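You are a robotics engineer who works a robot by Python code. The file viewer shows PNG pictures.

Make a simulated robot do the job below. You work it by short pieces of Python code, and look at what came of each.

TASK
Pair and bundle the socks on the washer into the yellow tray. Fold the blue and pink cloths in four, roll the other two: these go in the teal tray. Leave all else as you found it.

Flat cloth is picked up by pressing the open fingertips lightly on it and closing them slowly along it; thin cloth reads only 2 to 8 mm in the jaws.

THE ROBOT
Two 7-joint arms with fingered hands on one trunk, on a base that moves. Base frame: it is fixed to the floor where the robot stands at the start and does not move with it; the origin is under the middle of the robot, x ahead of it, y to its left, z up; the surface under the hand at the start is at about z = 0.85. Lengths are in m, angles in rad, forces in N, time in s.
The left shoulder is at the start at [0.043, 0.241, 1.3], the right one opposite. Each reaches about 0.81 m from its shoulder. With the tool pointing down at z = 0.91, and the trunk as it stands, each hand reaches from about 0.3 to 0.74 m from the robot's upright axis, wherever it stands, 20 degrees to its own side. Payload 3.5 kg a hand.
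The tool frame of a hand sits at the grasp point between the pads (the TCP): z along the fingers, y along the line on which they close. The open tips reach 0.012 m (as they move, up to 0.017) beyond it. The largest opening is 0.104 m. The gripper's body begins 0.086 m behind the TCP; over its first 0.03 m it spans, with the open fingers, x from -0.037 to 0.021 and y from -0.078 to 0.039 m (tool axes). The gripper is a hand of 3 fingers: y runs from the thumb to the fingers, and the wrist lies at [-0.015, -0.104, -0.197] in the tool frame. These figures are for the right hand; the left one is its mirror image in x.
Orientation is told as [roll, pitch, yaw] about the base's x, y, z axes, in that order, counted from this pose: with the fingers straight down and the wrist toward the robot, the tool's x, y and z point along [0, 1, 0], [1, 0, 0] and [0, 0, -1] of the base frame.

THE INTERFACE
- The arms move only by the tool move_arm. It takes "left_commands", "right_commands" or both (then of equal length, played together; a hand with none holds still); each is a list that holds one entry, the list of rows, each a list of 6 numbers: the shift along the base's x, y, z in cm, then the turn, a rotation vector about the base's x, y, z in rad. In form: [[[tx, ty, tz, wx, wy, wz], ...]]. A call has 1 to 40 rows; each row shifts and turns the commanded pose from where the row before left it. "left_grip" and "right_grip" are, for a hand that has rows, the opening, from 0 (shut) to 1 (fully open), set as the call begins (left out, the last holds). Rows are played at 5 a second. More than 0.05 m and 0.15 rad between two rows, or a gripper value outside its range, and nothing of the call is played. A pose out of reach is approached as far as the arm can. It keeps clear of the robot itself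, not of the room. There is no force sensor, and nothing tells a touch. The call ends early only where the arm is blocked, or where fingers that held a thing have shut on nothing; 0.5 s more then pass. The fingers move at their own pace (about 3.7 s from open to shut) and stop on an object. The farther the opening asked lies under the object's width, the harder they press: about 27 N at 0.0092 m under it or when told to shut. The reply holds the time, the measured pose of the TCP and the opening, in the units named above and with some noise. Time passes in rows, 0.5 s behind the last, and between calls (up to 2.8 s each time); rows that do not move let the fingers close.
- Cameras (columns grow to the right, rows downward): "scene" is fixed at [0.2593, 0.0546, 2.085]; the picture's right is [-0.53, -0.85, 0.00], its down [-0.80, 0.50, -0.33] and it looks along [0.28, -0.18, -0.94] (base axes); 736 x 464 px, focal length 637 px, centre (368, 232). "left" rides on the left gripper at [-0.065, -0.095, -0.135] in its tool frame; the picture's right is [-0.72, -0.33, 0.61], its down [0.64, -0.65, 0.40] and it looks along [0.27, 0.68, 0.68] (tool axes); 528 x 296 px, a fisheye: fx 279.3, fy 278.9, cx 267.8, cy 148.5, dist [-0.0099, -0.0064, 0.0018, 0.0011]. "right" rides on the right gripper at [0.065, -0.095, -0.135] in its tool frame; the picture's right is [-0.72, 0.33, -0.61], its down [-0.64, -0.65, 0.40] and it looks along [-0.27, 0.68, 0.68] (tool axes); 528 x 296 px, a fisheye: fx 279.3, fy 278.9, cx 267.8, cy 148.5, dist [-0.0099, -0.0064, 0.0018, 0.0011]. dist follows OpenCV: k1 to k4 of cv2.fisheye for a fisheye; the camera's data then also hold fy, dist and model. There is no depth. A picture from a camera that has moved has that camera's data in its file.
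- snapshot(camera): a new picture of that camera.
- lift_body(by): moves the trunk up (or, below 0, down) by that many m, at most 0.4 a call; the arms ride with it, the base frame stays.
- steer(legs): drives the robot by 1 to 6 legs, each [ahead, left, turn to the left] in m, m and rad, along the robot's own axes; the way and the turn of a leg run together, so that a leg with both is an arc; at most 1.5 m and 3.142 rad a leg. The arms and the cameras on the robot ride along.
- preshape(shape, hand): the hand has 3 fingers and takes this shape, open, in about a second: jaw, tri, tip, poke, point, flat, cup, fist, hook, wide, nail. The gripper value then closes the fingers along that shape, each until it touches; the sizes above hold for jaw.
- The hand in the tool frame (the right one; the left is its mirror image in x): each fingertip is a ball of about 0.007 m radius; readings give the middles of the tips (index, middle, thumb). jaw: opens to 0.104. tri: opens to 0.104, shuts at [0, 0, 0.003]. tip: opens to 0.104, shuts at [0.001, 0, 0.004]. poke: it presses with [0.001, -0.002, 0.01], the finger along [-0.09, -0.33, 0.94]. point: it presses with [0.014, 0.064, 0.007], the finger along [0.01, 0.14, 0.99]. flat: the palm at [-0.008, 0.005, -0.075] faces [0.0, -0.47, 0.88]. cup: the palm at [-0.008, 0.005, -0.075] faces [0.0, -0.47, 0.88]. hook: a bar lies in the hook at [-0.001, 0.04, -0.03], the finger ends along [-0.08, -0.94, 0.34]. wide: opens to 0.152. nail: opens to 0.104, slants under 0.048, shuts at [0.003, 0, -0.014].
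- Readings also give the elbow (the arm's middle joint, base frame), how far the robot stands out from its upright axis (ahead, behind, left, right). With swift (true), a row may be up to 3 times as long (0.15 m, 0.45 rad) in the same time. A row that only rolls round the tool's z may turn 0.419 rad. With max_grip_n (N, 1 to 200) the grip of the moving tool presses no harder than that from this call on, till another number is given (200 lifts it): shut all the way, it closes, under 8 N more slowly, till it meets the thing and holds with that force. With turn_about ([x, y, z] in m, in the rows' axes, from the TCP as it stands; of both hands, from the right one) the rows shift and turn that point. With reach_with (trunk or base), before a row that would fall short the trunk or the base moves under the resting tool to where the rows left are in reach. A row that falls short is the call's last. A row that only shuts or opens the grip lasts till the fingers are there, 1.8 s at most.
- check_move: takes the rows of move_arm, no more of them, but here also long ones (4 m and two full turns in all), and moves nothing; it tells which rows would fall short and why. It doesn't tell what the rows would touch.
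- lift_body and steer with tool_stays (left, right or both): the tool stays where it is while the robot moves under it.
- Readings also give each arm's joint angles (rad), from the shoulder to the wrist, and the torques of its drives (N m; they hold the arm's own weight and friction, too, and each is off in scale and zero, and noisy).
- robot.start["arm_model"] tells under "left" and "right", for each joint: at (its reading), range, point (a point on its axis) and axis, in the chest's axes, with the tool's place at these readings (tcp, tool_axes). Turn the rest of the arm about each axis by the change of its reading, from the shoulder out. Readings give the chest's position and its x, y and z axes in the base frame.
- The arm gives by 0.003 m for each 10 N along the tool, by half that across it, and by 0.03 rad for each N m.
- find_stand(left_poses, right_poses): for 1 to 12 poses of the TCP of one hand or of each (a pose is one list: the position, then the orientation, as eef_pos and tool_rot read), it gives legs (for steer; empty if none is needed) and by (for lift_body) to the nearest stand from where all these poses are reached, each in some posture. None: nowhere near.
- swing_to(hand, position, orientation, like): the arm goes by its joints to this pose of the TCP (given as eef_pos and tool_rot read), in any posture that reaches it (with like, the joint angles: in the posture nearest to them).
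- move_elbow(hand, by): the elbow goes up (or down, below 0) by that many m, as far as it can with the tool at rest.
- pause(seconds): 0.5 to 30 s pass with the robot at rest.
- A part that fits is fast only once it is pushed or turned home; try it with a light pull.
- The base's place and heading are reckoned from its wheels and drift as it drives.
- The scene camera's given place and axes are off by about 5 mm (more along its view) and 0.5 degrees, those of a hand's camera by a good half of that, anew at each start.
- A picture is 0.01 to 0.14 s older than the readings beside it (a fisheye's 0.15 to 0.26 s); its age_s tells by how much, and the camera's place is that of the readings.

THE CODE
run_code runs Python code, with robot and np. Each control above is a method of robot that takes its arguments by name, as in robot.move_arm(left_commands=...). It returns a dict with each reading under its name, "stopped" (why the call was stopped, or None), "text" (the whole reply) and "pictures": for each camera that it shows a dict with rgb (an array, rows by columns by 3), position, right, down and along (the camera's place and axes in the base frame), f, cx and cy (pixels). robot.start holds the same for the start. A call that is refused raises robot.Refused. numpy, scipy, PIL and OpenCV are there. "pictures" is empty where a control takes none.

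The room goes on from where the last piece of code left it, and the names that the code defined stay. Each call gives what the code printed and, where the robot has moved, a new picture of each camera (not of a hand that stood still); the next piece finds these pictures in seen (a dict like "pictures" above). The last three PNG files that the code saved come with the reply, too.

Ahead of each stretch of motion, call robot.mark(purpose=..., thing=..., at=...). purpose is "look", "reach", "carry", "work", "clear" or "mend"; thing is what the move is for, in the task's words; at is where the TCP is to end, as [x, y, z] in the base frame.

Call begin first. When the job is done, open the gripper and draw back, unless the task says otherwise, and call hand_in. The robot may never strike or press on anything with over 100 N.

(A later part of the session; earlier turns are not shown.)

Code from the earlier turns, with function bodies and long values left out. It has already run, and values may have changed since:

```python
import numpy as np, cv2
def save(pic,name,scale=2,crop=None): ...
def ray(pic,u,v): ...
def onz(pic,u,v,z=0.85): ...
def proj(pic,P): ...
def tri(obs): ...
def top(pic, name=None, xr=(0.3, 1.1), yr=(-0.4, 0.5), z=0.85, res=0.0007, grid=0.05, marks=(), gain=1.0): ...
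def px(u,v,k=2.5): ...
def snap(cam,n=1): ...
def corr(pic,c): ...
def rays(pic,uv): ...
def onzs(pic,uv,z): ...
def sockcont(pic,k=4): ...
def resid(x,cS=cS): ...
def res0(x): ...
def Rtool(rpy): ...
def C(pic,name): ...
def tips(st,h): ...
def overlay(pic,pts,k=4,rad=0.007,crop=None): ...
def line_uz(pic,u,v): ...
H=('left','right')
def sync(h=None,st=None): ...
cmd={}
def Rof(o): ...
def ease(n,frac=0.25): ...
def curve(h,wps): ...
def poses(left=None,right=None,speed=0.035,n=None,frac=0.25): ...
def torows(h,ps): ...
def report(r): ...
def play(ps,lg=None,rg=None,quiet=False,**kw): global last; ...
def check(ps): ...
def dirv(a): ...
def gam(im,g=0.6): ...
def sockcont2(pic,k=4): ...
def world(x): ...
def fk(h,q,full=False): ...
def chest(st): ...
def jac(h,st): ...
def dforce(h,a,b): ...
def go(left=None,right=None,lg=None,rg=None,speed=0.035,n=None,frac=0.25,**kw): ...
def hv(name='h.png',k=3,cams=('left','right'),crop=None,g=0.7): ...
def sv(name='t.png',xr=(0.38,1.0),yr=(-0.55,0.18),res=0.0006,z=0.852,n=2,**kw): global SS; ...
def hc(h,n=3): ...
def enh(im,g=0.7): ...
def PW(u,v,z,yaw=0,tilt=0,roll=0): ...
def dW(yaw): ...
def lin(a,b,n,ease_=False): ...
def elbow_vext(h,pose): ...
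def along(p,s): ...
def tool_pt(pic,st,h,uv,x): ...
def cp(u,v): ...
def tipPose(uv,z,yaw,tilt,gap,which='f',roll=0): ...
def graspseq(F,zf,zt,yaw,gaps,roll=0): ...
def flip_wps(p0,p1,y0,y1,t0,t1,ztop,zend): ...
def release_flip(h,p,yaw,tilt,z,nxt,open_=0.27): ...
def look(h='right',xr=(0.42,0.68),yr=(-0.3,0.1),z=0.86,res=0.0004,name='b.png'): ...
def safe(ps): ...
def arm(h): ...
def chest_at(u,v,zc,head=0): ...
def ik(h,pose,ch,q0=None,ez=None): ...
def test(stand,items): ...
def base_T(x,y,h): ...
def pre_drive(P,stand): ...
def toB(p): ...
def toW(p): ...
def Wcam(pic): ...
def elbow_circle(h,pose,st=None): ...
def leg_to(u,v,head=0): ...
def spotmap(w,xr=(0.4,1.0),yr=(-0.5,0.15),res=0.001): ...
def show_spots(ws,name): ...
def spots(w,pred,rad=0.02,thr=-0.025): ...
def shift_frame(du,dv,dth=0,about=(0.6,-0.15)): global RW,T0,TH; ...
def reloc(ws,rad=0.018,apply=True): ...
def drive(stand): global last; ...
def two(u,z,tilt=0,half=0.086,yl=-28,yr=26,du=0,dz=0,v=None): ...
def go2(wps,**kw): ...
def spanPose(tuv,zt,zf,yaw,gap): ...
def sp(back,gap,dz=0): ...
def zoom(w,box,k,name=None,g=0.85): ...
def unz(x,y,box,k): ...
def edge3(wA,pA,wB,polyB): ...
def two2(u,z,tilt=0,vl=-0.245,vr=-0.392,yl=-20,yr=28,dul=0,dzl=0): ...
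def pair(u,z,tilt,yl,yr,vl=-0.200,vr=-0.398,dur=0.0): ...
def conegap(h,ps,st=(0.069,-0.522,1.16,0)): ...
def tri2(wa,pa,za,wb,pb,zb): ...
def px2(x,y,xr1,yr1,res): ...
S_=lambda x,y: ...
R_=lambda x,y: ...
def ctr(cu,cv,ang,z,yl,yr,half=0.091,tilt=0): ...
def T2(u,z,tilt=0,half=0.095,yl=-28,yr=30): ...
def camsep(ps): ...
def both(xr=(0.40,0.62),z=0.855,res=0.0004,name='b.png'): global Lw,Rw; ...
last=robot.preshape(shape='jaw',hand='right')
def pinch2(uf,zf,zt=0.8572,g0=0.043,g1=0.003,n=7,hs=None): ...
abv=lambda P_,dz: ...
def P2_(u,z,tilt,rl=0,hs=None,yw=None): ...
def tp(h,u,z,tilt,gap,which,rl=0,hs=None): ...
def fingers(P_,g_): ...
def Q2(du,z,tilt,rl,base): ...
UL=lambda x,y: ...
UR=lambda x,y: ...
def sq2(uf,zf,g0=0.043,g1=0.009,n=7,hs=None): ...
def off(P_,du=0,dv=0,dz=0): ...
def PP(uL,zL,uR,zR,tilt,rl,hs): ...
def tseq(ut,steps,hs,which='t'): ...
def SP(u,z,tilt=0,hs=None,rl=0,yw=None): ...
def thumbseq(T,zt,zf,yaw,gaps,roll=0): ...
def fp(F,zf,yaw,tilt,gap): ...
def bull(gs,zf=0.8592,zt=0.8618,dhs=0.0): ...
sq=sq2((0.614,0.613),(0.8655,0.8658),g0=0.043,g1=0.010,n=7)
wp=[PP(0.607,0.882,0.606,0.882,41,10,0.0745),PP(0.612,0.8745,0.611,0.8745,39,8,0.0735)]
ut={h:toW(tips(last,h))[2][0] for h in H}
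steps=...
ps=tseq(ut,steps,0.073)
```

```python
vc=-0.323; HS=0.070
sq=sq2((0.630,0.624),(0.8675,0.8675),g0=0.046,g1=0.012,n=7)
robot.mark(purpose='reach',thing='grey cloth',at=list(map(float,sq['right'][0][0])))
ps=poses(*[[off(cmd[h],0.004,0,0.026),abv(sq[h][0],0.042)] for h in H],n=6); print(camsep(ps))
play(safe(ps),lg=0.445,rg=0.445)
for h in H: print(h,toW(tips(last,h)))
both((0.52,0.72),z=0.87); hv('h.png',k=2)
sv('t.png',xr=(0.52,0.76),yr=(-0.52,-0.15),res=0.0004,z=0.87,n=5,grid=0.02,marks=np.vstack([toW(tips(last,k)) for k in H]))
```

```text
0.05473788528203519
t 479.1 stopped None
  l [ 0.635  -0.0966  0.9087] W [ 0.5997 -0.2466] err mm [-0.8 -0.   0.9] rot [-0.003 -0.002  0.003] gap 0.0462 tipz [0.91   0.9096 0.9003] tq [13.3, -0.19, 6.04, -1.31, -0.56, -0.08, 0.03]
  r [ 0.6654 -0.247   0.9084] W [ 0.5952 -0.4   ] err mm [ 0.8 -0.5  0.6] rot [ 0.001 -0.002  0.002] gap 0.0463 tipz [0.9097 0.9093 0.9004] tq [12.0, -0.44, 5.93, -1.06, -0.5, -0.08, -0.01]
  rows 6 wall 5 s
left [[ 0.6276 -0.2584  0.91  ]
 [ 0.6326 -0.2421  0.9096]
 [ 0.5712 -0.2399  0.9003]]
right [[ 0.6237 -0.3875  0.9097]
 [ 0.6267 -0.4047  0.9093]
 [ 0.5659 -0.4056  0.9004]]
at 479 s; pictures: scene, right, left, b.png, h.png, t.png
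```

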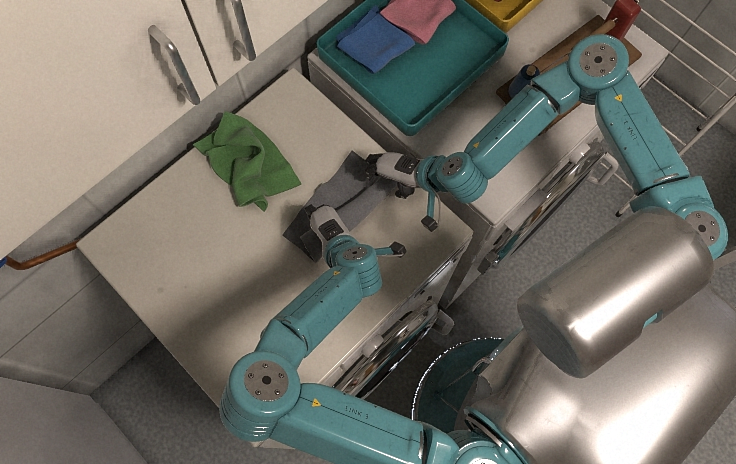

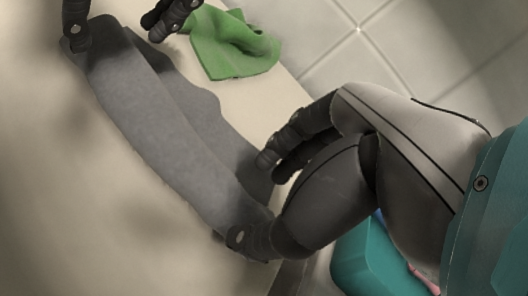

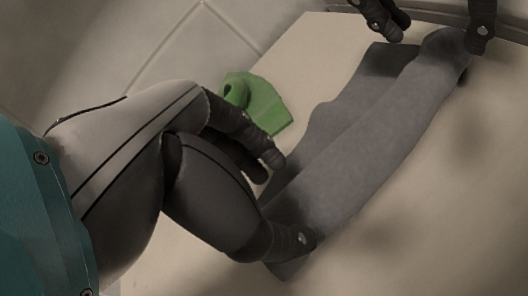

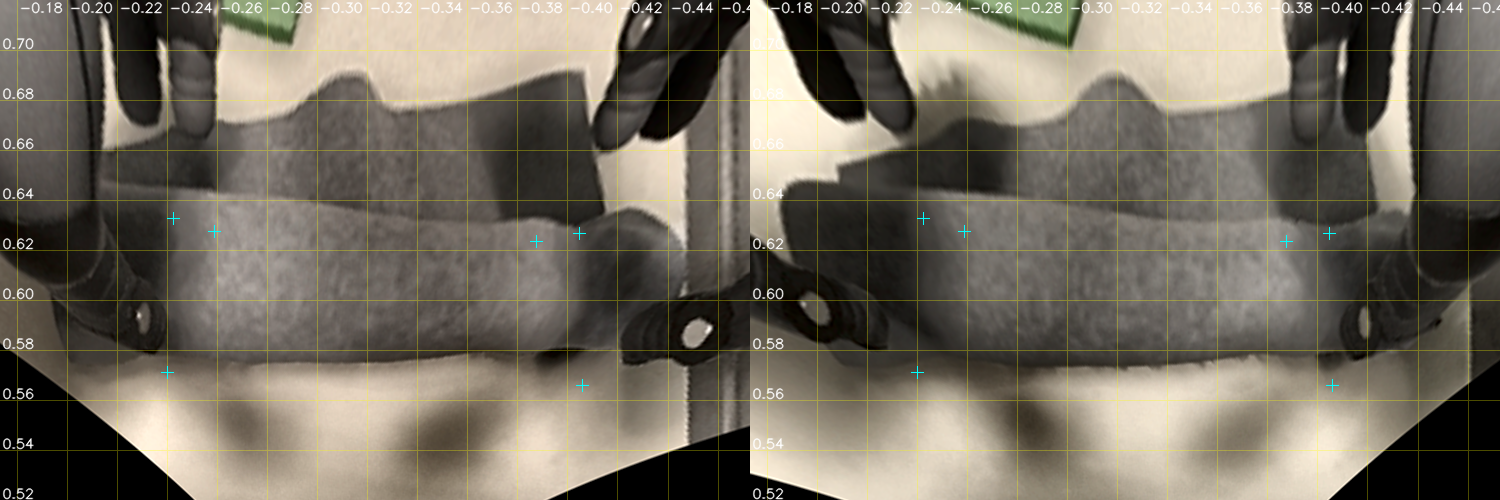

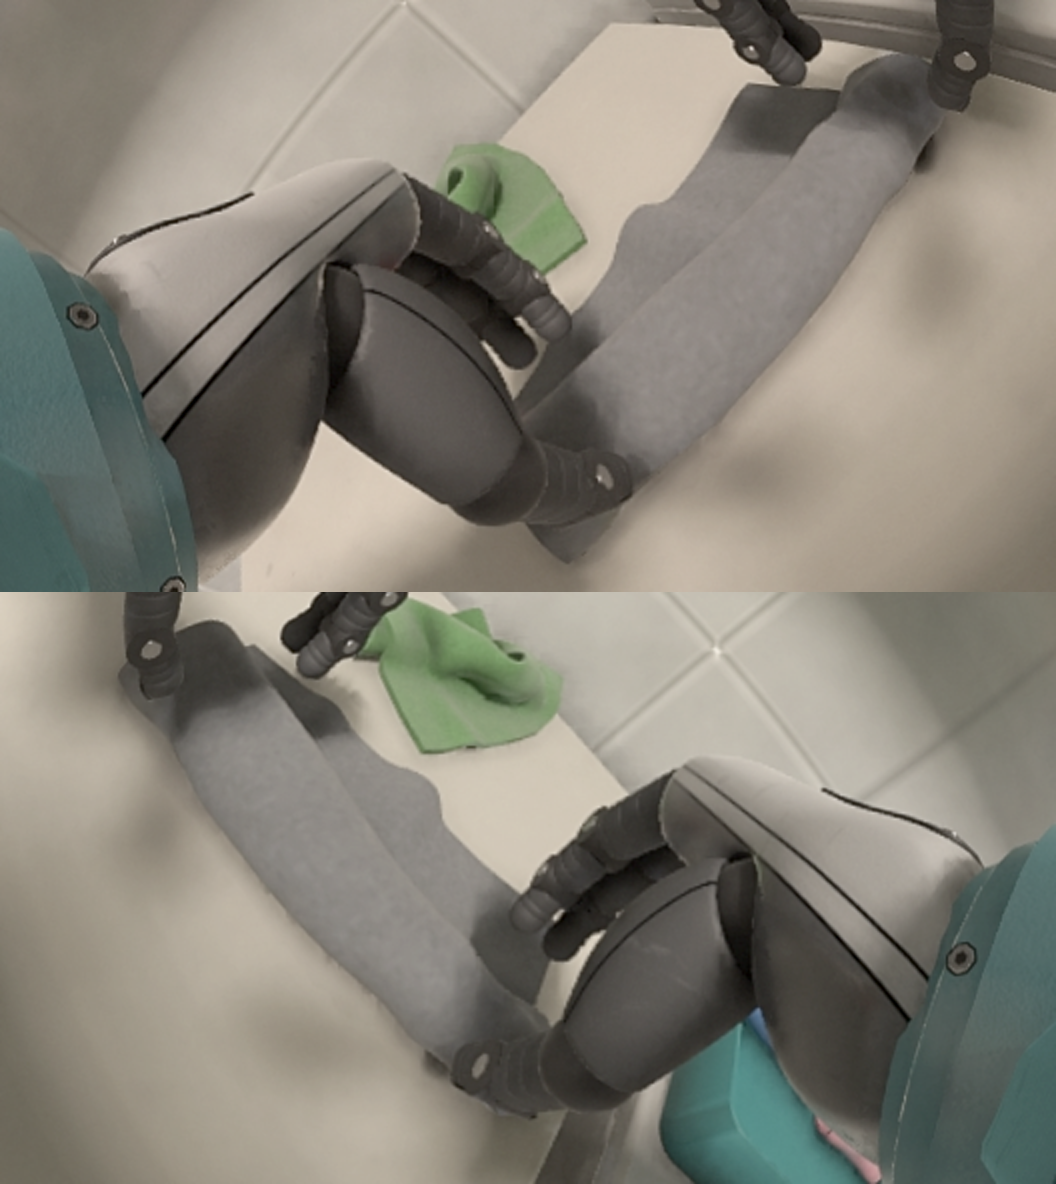

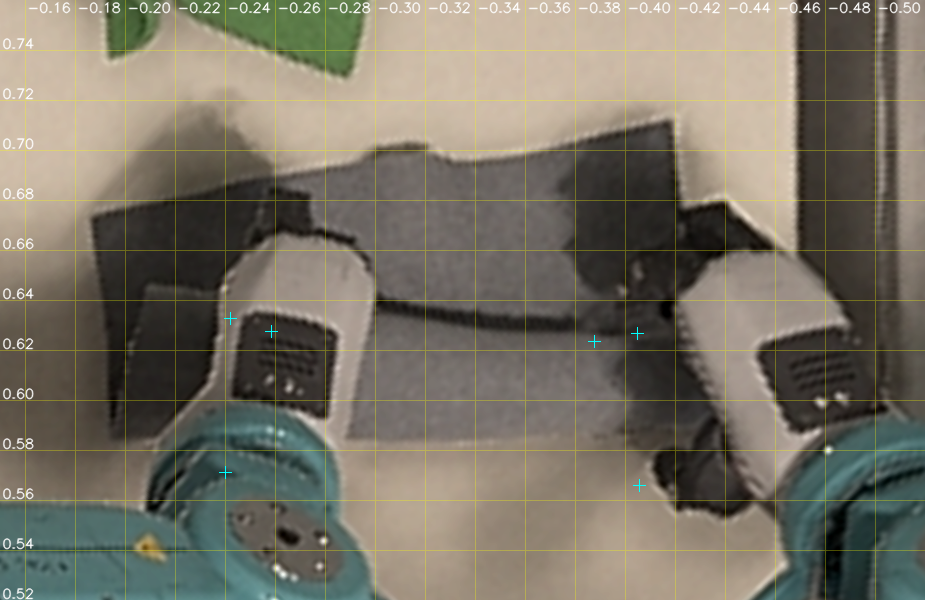

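```python
ufp={'left':0.679,'right':0.679}; HS=0.072
bl_=bull([0.013],zt=0.8630,zf=0.8594)['left'][0]
sqR=pinch2((0.62,0.622),0.868,g0=0.046,g1=0.012,n=7)['right']
robot.mark(purpose='work',thing='grey cloth',at=list(map(float,bl_[0])))
ps=poses([off(bl_,0.002,0,0.034),bl_],[abv(sqR[0],0.03),sqR[0]],n=9); print(camsep(ps))
play(safe(ps),lg=0.125)
for h in H: print(h,toW(tips(last,h)))
pl=bull([0.018,0.0235,0.029,0.0345,0.040,0.043,0.043],zt=0.8635,zf=0.8596)['left']
play(safe({'left':pl}),lg=0.415,max_grip_n=25)
for h in H: print(h,toW(tips(last,h)))
both((0.52,0.72),z=0.87); hv('h.png',k=2)
sv('t.png',xr=(0.52,0.76),yr=(-0.52,-0.15),res=0.0004,z=0.87,n=5,grid=0.02,marks=np.vstack([toW(tips(last,k)) for k in H]))
```

```text
0.07546873587613884
t 481.3 stopped None
  l [ 0.6998 -0.0831  0.8656] W [ 0.6659 -0.2481] err mm [-0.5  0.1  0.9] rot [ 0.    -0.005  0.002] gap 0.0133 tipz [0.8603 0.8592 0.8647] tq [14.92, 0.0, 5.31, -1.5, -0.35, 0.1, 0.06]
  r [ 0.6631 -0.2492  0.8675] W [ 0.5925 -0.4016] err mm [ 0.  -0.3  1.5] rot [0.004 0.002 0.001] gap 0.0466 tipz [0.869  0.8685 0.8593] tq [9.78, -0.2, 4.64, -0.44, -0.18, 0.02, -0.05]
  rows 9 wall 5 s
left [[ 0.6766 -0.2568  0.8603]
 [ 0.6803 -0.2405  0.8592]
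 [ 0.6522 -0.2453  0.8647]]
right [[ 0.6209 -0.3892  0.869 ]
 [ 0.6239 -0.4063  0.8685]
 [ 0.5632 -0.4072  0.8593]]
t 483.2 stopped None
  l [ 0.6843 -0.0838  0.8661] W [ 0.6506 -0.2453] err mm [-0.8 -0.3  1.1] rot [-0.003  0.001 -0.   ] gap 0.0398 tipz [0.8605 0.8597 0.8647] tq [14.69, 0.12, 5.67, -1.53, -0.34, 0.14, 0.04]
  r [ 0.6635 -0.2494  0.8677] W [ 0.5928 -0.4019] err mm [ 0.4 -0.5  1.7] rot [0.004 0.003 0.003] gap 0.0466 tipz [0.8692 0.8687 0.8595] tq [9.85, -0.58, 4.55, -0.15, -0.25, 0.02, 0.04]
  rows 7 wall 12 s
left [[ 0.6753 -0.256   0.8605]
 [ 0.6808 -0.24    0.8597]
 [ 0.6228 -0.239   0.8647]]
right [[ 0.6212 -0.3894  0.8692]
 [ 0.6243 -0.4065  0.8687]
 [ 0.5635 -0.4075  0.8595]]
at 483 s; pictures: scene, right, left, b.png, h.png, t.png
```

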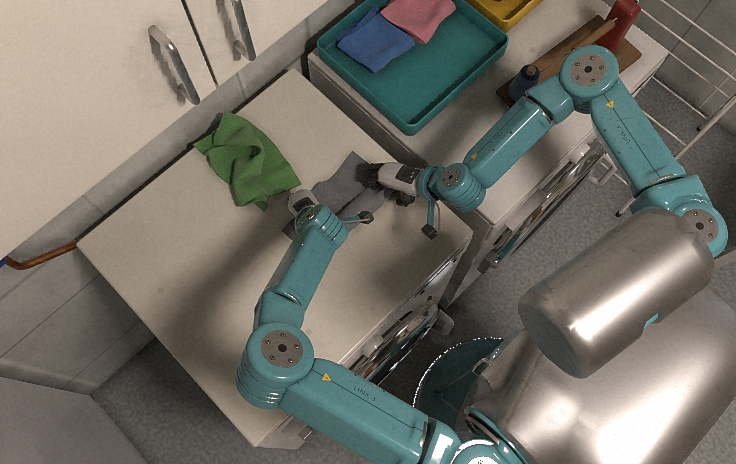

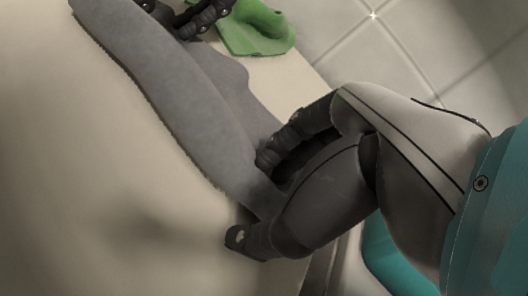

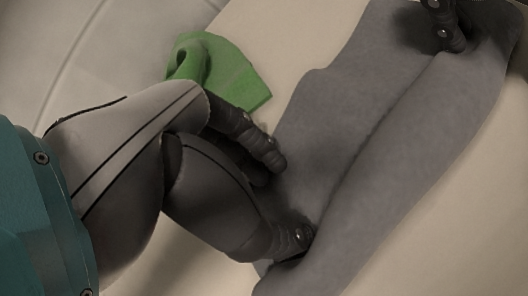

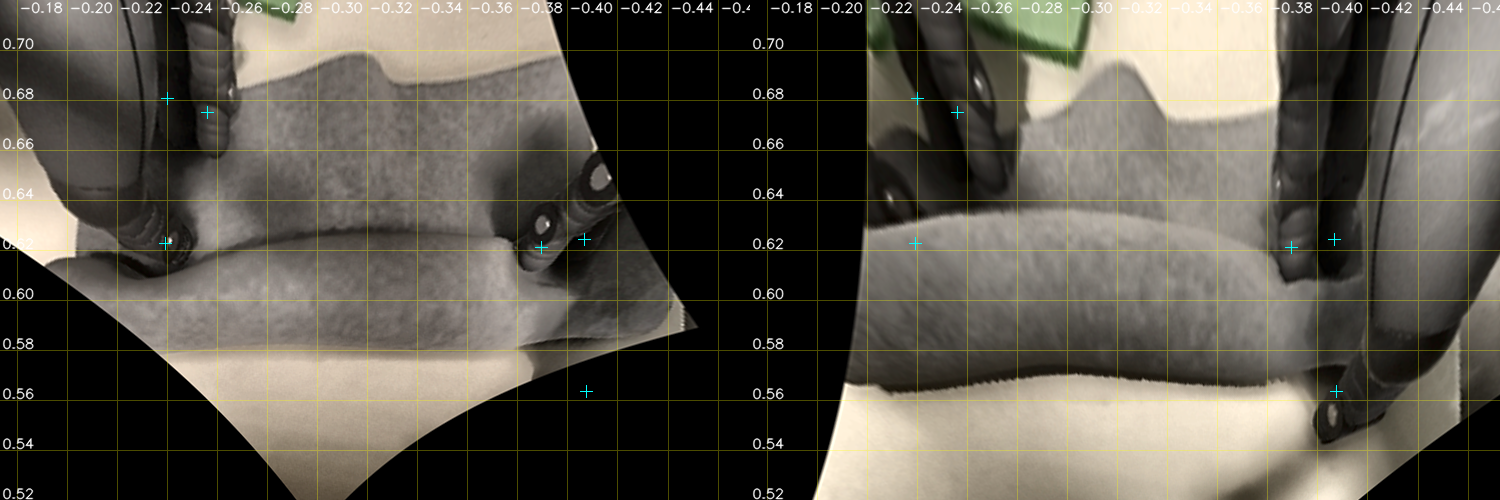

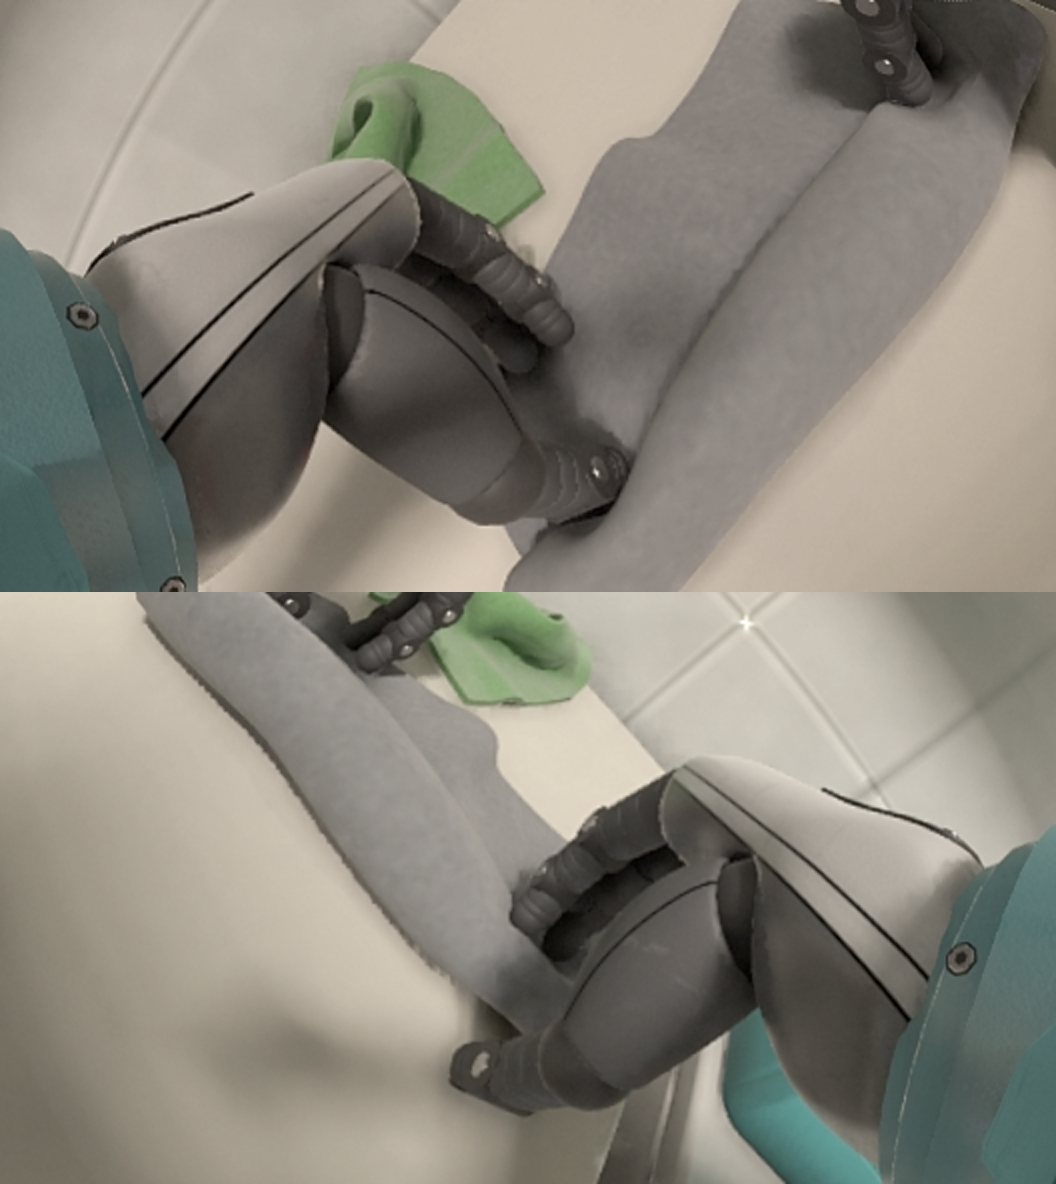

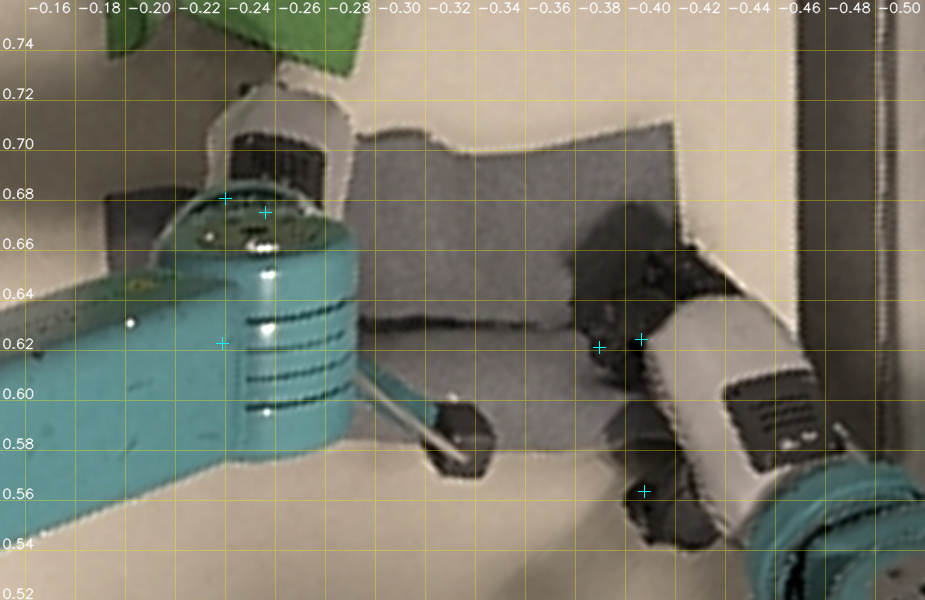

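```python
HS=0.070
sqL=pinch2((0.615,0.622),0.868,g0=0.043,g1=0.012,n=7)['left']
robot.mark(purpose='reach',thing='grey cloth',at=list(map(float,sqL[0][0])))
p1=off(cmd['left'],0.002,0.011,0)
ps={'left':lin(cmd['left'],p1,2)}
cmd0=cmd['left']; cmd['left']=p1
rest=poses([off(p1,0.004,0,0.030),abv(sqL[0],0.044),sqL[0]],None,n=11)['left']; cmd['left']=cmd0
ps['left']+=rest
play(safe(ps))
for h in H: print(h,toW(tips(last,h)))
both((0.52,0.72),z=0.87); hv('h.png',k=2)
sv('t.png',xr=(0.52,0.76),yr=(-0.52,-0.15),res=0.0004,z=0.87,n=5,grid=0.02,marks=np.vstack([toW(tips(last,k)) for k in H]))
```

```text
t 486.3 stopped None
  l [ 0.6227 -0.0995  0.8685] W [ 0.5871 -0.2466] err mm [-0.   0.4  2.5] rot [ 0.002 -0.003  0.002] gap 0.0433 tipz [0.8701 0.8698 0.8595] tq [10.28, -0.51, 4.99, 0.42, -0.3, 0.07, 0.06]
  r [ 0.6631 -0.249   0.8679] W [ 0.5925 -0.4014] err mm [ 0.  -0.1  1.9] rot [0.004 0.003 0.003] gap 0.0449 tipz [0.8694 0.868  0.8597] tq [10.24, 0.24, 4.33, 0.15, -0.12, -0.11, 0.0]
  rows 13 wall 14 s
left [[ 0.6147 -0.2587  0.8701]
 [ 0.6179 -0.2414  0.8698]
 [ 0.5587 -0.2412  0.8595]]
right [[ 0.6209 -0.3889  0.8694]
 [ 0.6245 -0.406   0.868 ]
 [ 0.5632 -0.407   0.8597]]
at 486 s; pictures: scene, left, b.png, h.png, t.png
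```

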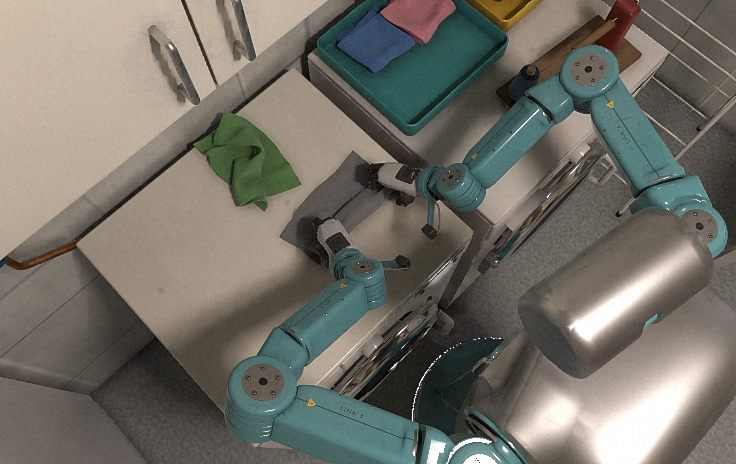

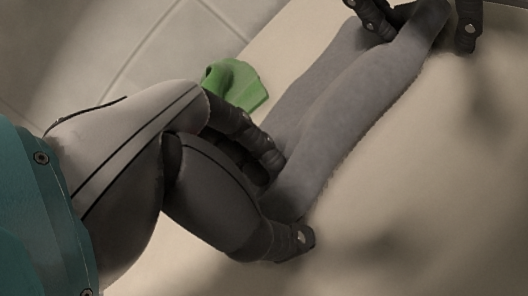

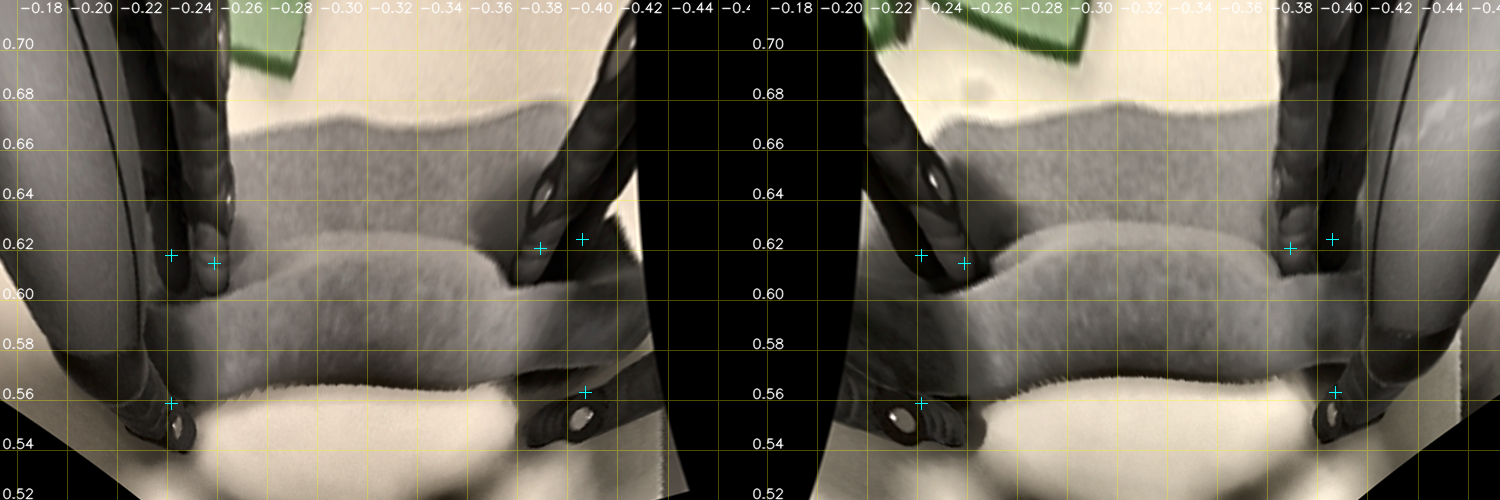

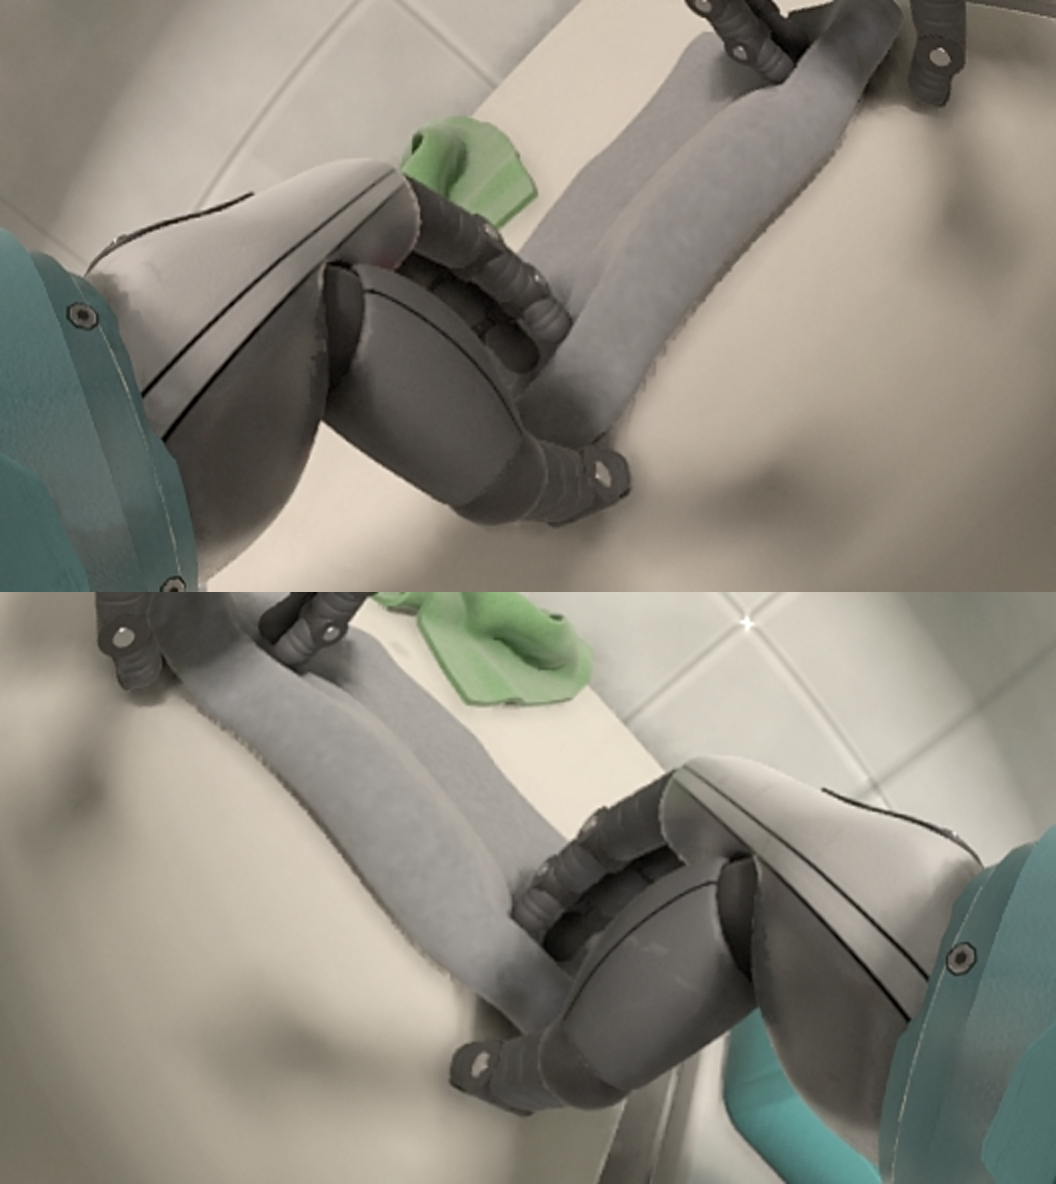

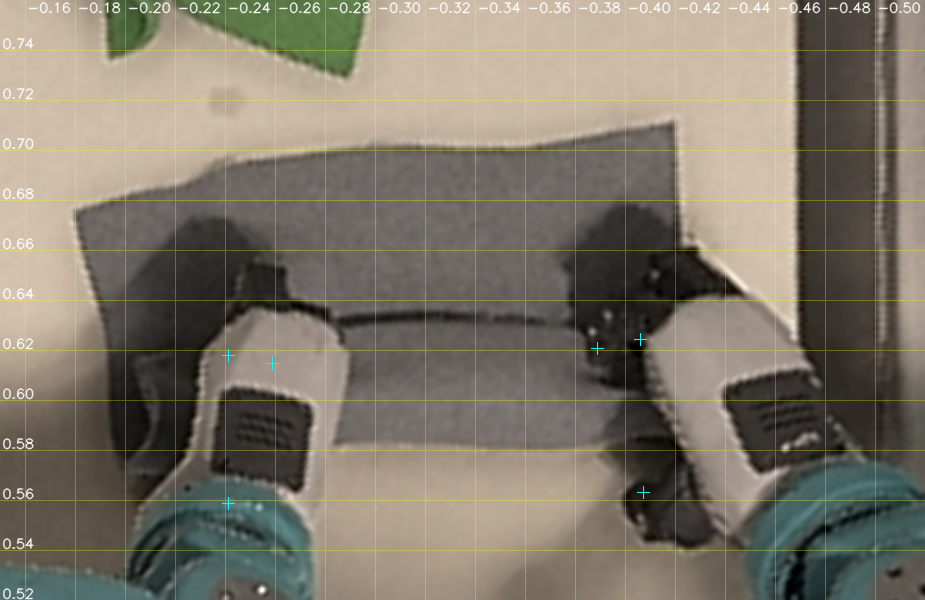

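```python
sq={'left':sqL,'right':pinch2((0.615,0.622),0.868,g0=0.045,g1=0.012,n=7)['right']}
robot.mark(purpose='work',thing='grey cloth',at=list(map(float,sq['right'][-1][0])))
ps={h:sq[h]+[sq[h][-1]]*2 for h in H}; print(camsep(ps))
play(safe(ps),lg=0,rg=0,max_grip_n=10)
for h in H: print(h,toW(tips(last,h)),last[h+'_fingertips'])
both((0.52,0.70),z=0.87,name='t.png')
vc=-0.323
wp=[PP(0.586,0.875,0.590,0.875,-3,1,0.072),PP(0.574,0.883,0.575,0.883,10,5,0.073),PP(0.583,0.891,0.585,0.891,25,9,0.0745),PP(0.599,0.890,0.602,0.890,38,11,0.0755)]
ps=poses([w[0] for w in wp],[w[1] for w in wp],n=10); print(camsep(ps),len(ps['left']))
assert camsep(ps)>0.04
play(safe(ps))
for h in H: print(h,toW(tips(last,h)),last[h+'_fingertips'])
both((0.52,0.72),z=0.875); hv('h.png',k=2)
```

```text
0.07436108611769685
t 488.6 stopped None
  l [ 0.6375 -0.1002  0.8695] W [ 0.6013 -0.2507] err mm [-0.5 -0.6  2.8] rot [-0.005 -0.003 -0.   ] gap 0.0015 tipz [0.8678 0.8669 0.8606] tq [10.28, 0.06, 4.22, 0.69, -0.08, -0.09, 0.01]
  r [ 0.6777 -0.2395  0.869 ] W [ 0.6089 -0.3954] err mm [-0.1  0.3  2.3] rot [ 0.    -0.     0.004] gap 0.0013 tipz [0.8658 0.8673 0.8592] tq [9.31, 0.95, 3.91, -0.08, -0.09, -0.24, -0.05]
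  rows 9 wall 16 s
left [[ 0.6057 -0.2584  0.8678]
 [ 0.611  -0.2412  0.8669]
 [ 0.587  -0.2493  0.8606]] [[-0.0067, 0.0049, 0.0037], [0.0113, 0.0061, 0.005], [-0.0016, -0.0165, 0.0033]]
right [[ 0.6131 -0.3886  0.8658]
 [ 0.6177 -0.4043  0.8673]
 [ 0.5951 -0.3986  0.8592]] [[0.0058, 0.0041, 0.005], [-0.0105, 0.0057, 0.0039], [-0.0002, -0.0167, 0.0042]]
0.06539093970330416 10
t 491.2 stopped None
  l [ 0.6342 -0.0983  0.8913] W [ 0.5985 -0.2481] err mm [-0.3 -0.6  1.3] rot [ 0.002 -0.    -0.002] gap 0.0 tipz [0.8881 0.8856 0.8985] tq [16.28, 0.63, 5.35, -1.6, 0.03, 0.08, 0.02]
  r [ 0.6721 -0.2444  0.89  ] W [ 0.6023 -0.3989] err mm [ 0.4 -0.4 -0. ] rot [-0.    -0.003  0.003] gap 0.001 tipz [0.8855 0.8829 0.8962] tq [15.53, 0.39, 5.09, -1.06, 0.05, 0.05, -0.01]
  rows 10 wall 19 s
left [[ 0.5964 -0.2541  0.8881]
 [ 0.5994 -0.2387  0.8856]
 [ 0.5831 -0.2456  0.8985]] [[-0.0057, 0.0013, 0.0042], [0.0101, 0.0027, 0.0033], [-0.0001, -0.0167, 0.004]]
right [[ 0.6025 -0.3923  0.8855]
 [ 0.6044 -0.4079  0.8829]
 [ 0.5879 -0.4022  0.8962]] [[0.0058, 0.004, 0.0038], [-0.0101, 0.0045, 0.0037], [-0.0009, -0.0155, 0.0041]]
at 491 s; pictures: scene, right, left, t.png, b.png, h.png
```

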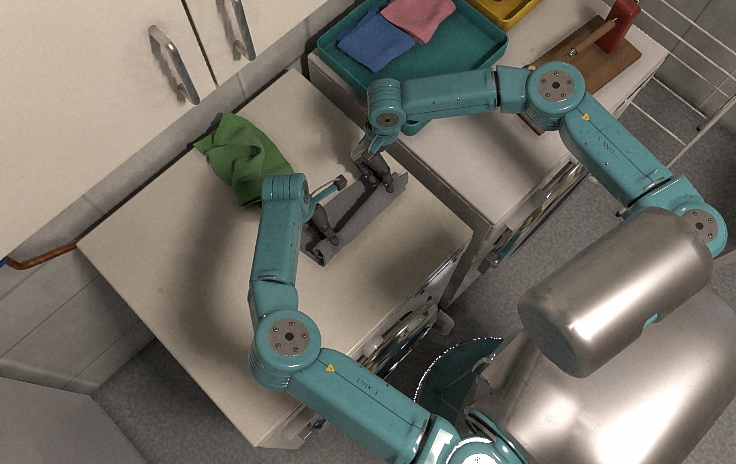

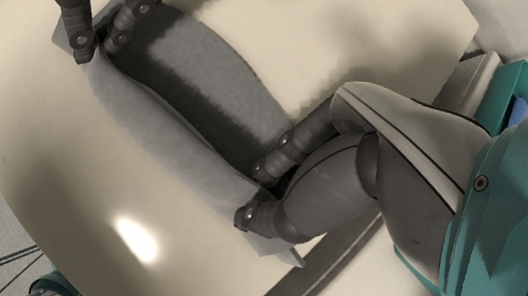

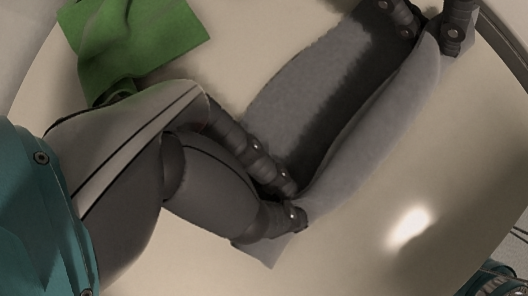

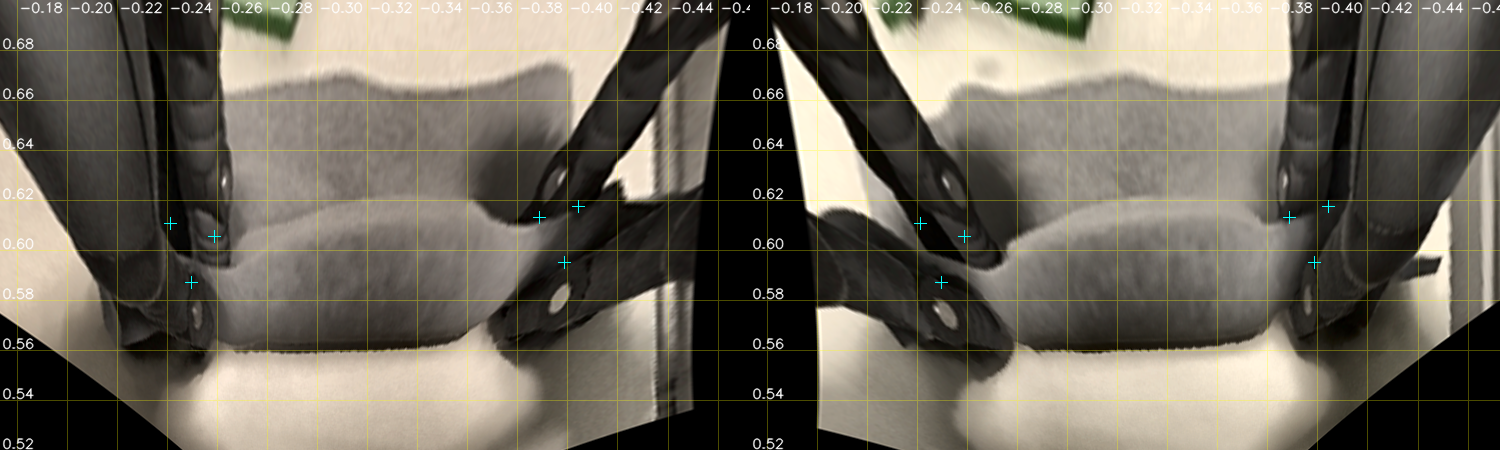

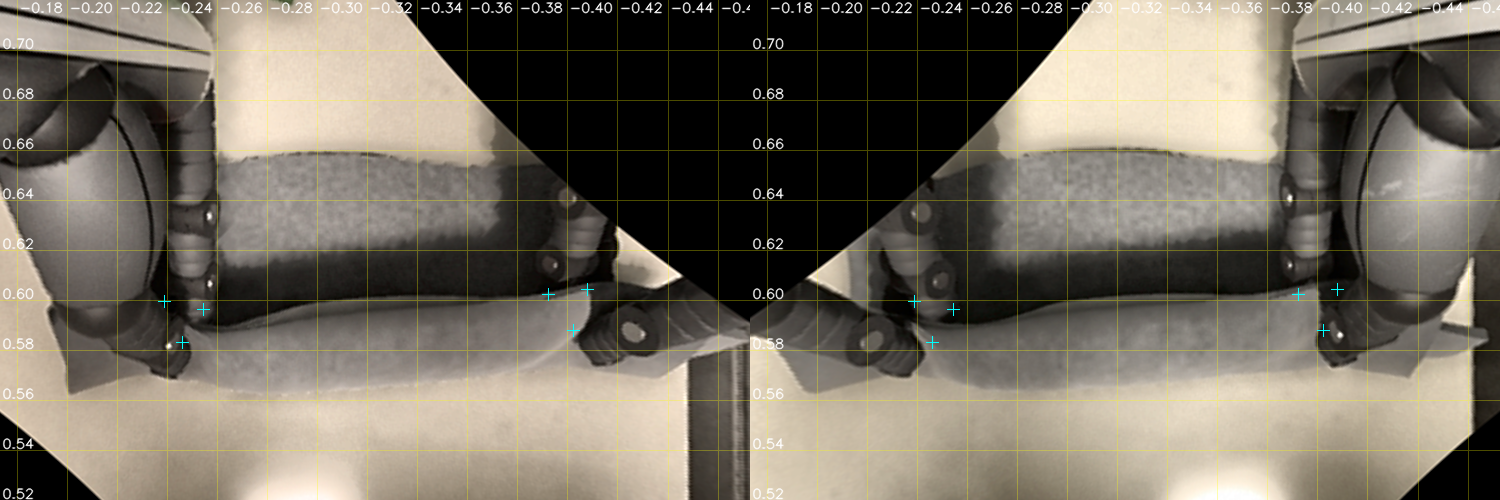

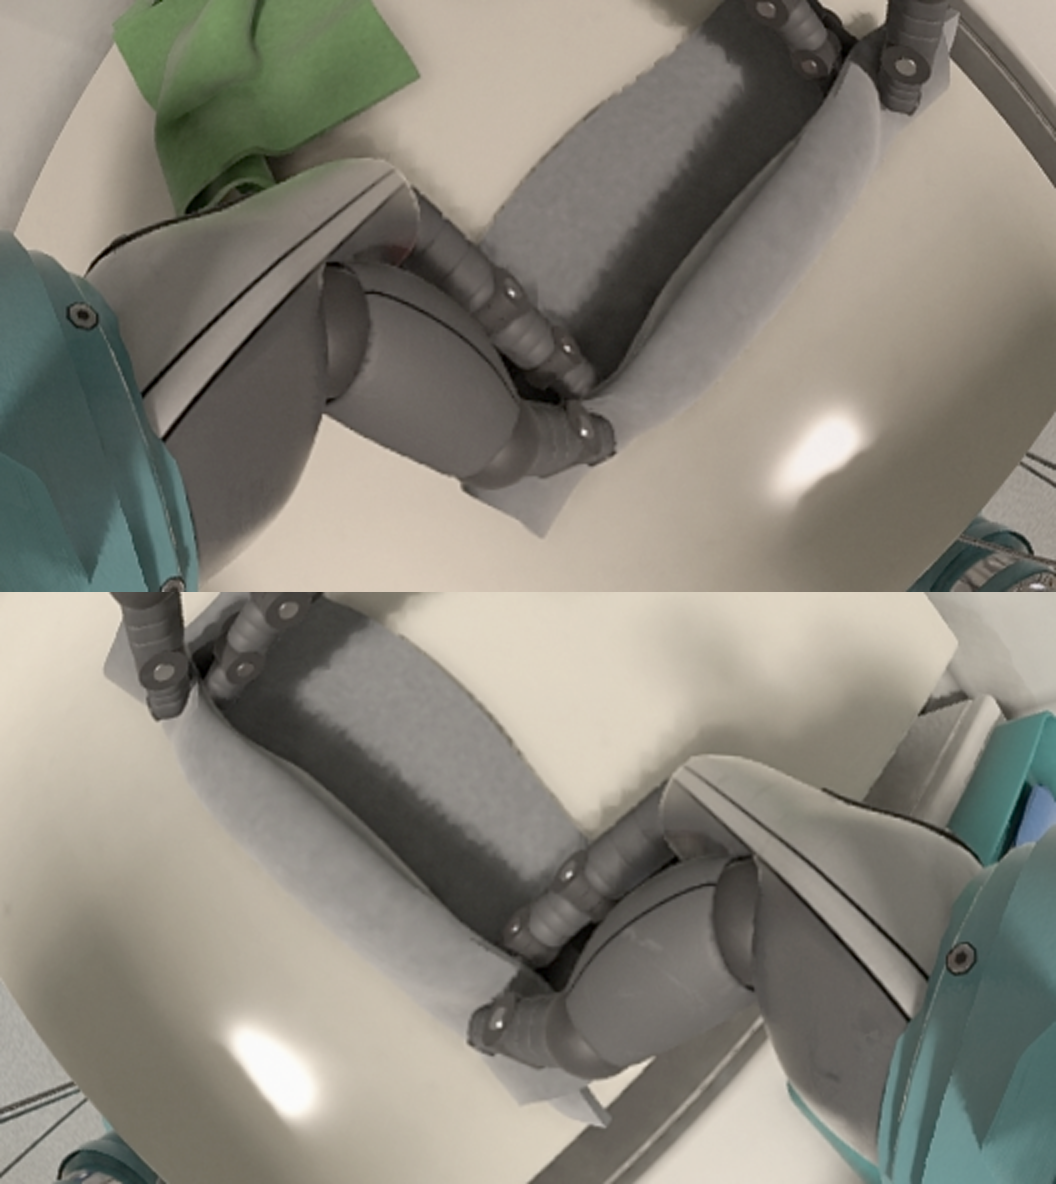

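```python
wp=[PP(0.611,0.885,0.614,0.885,41,10,0.075),PP(0.617,0.879,0.620,0.879,38,7,0.074)]
ps=poses([w[0] for w in wp],[w[1] for w in wp],n=4); print(camsep(ps),len(ps['left']))
play(safe(ps))
ut={h:toW(tips(last,h))[2][0] for h in H}; print(ut,{h:toW(tips(last,h)) for h in H})
both((0.52,0.72),z=0.875,name='t.png')
steps=[(0.001,0.883,30,0.008,6),(0.001,0.880,22,0.011,5),(0.001,0.878,14,0.016,4),(0.001,0.8755,6,0.021,3),(0.001,0.874,-1,0.027,2),(0.001,0.8735,-6,0.032,1),(0.001,0.8735,-9,0.038,0),(0.001,0.8735,-10,0.043,0)]
ps=tseq(ut,steps,0.0745)
for h in H: print([fingers(p,s[3]).round(3).tolist() for p,s in zip(ps[h],steps)])
print(camsep(ps))
play(safe(ps),lg=0.415,rg=0.415,max_grip_n=25)
for h in H: print(h,toW(tips(last,h)))
both((0.52,0.72),z=0.87)
sv('h.png',xr=(0.52,0.76),yr=(-0.52,-0.15),res=0.0004,z=0.865,n=5,grid=0.02,marks=np.vstack([toW(tips(last,k)) for k in H]))
```

```text
0.0488642404428937 4
t 492.4 stopped None
  l [ 0.6521 -0.0956  0.88  ] W [ 0.6166 -0.2495] err mm [-0.3 -0.6  1. ] rot [-0.003  0.002 -0.001] gap 0.0 tipz [0.8775 0.8748 0.8872] tq [16.59, 0.54, 5.18, -1.37, 0.06, 0.12, 0.02]
  r [ 0.6896 -0.2384  0.8795] W [ 0.6207 -0.3971] err mm [0.7 0.1 0.5] rot [-0.001 -0.003  0.003] gap 0.001 tipz [0.8746 0.872  0.8857] tq [15.89, 0.56, 4.65, -0.81, 0.12, 0.02, 0.02]
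  rows 4 wall 7 s
{'left': np.float64(0.6012190842638827), 'right': np.float64(0.6063338028273314)} {'left': array([[ 0.6153, -0.2559,  0.8775],
       [ 0.6179, -0.24  ,  0.8748],
       [ 0.6012, -0.2468,  0.8872]]), 'right': array([[ 0.6207, -0.3907,  0.8746],
       [ 0.6243, -0.4065,  0.872 ],
       [ 0.6063, -0.4006,  0.8857]])}
[[0.621, -0.252, 0.872], [0.625, -0.253, 0.871], [0.631, -0.255, 0.871], [0.636, -0.256, 0.872], [0.642, -0.257, 0.875], [0.647, -0.258, 0.878], [0.652, -0.259, 0.882], [0.657, -0.26, 0.883]]
[[0.626, -0.394, 0.872], [0.63, -0.393, 0.871], [0.636, -0.391, 0.871], [0.641, -0.39, 0.872], [0.647, -0.389, 0.875], [0.652, -0.388, 0.878], [0.658, -0.387, 0.882], [0.662, -0.386, 0.883]]
0.051313503786166996
t 494.4 stopped None
  l [ 0.6644 -0.0971  0.8826] W [ 0.6282 -0.2537] err mm [-0.9  0.3  0.7] rot [-0.003 -0.001 -0.003] gap 0.0431 tipz [0.8834 0.8839 0.8746] tq [13.9, 0.02, 6.32, -0.68, -0.54, 0.0, 0.01]
  r [ 0.7014 -0.2305  0.8818] W [ 0.634 -0.392] err mm [-0.1 -0.3 -0.1] rot [-0.001 -0.002  0.001] gap 0.0435 tipz [0.8823 0.8831 0.8745] tq [12.34, 0.56, 5.64, -0.72, -0.61, -0.17, 0.05]
  rows 8 wall 10 s
left [[ 0.6557 -0.2667  0.8834]
 [ 0.6584 -0.2482  0.8839]
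 [ 0.5997 -0.2476  0.8746]]
right [[ 0.6617 -0.3808  0.8823]
 [ 0.6647 -0.3965  0.8831]
 [ 0.6059 -0.3981  0.8745]]
at 494 s; pictures: scene, right, left, t.png, b.png, h.png
```

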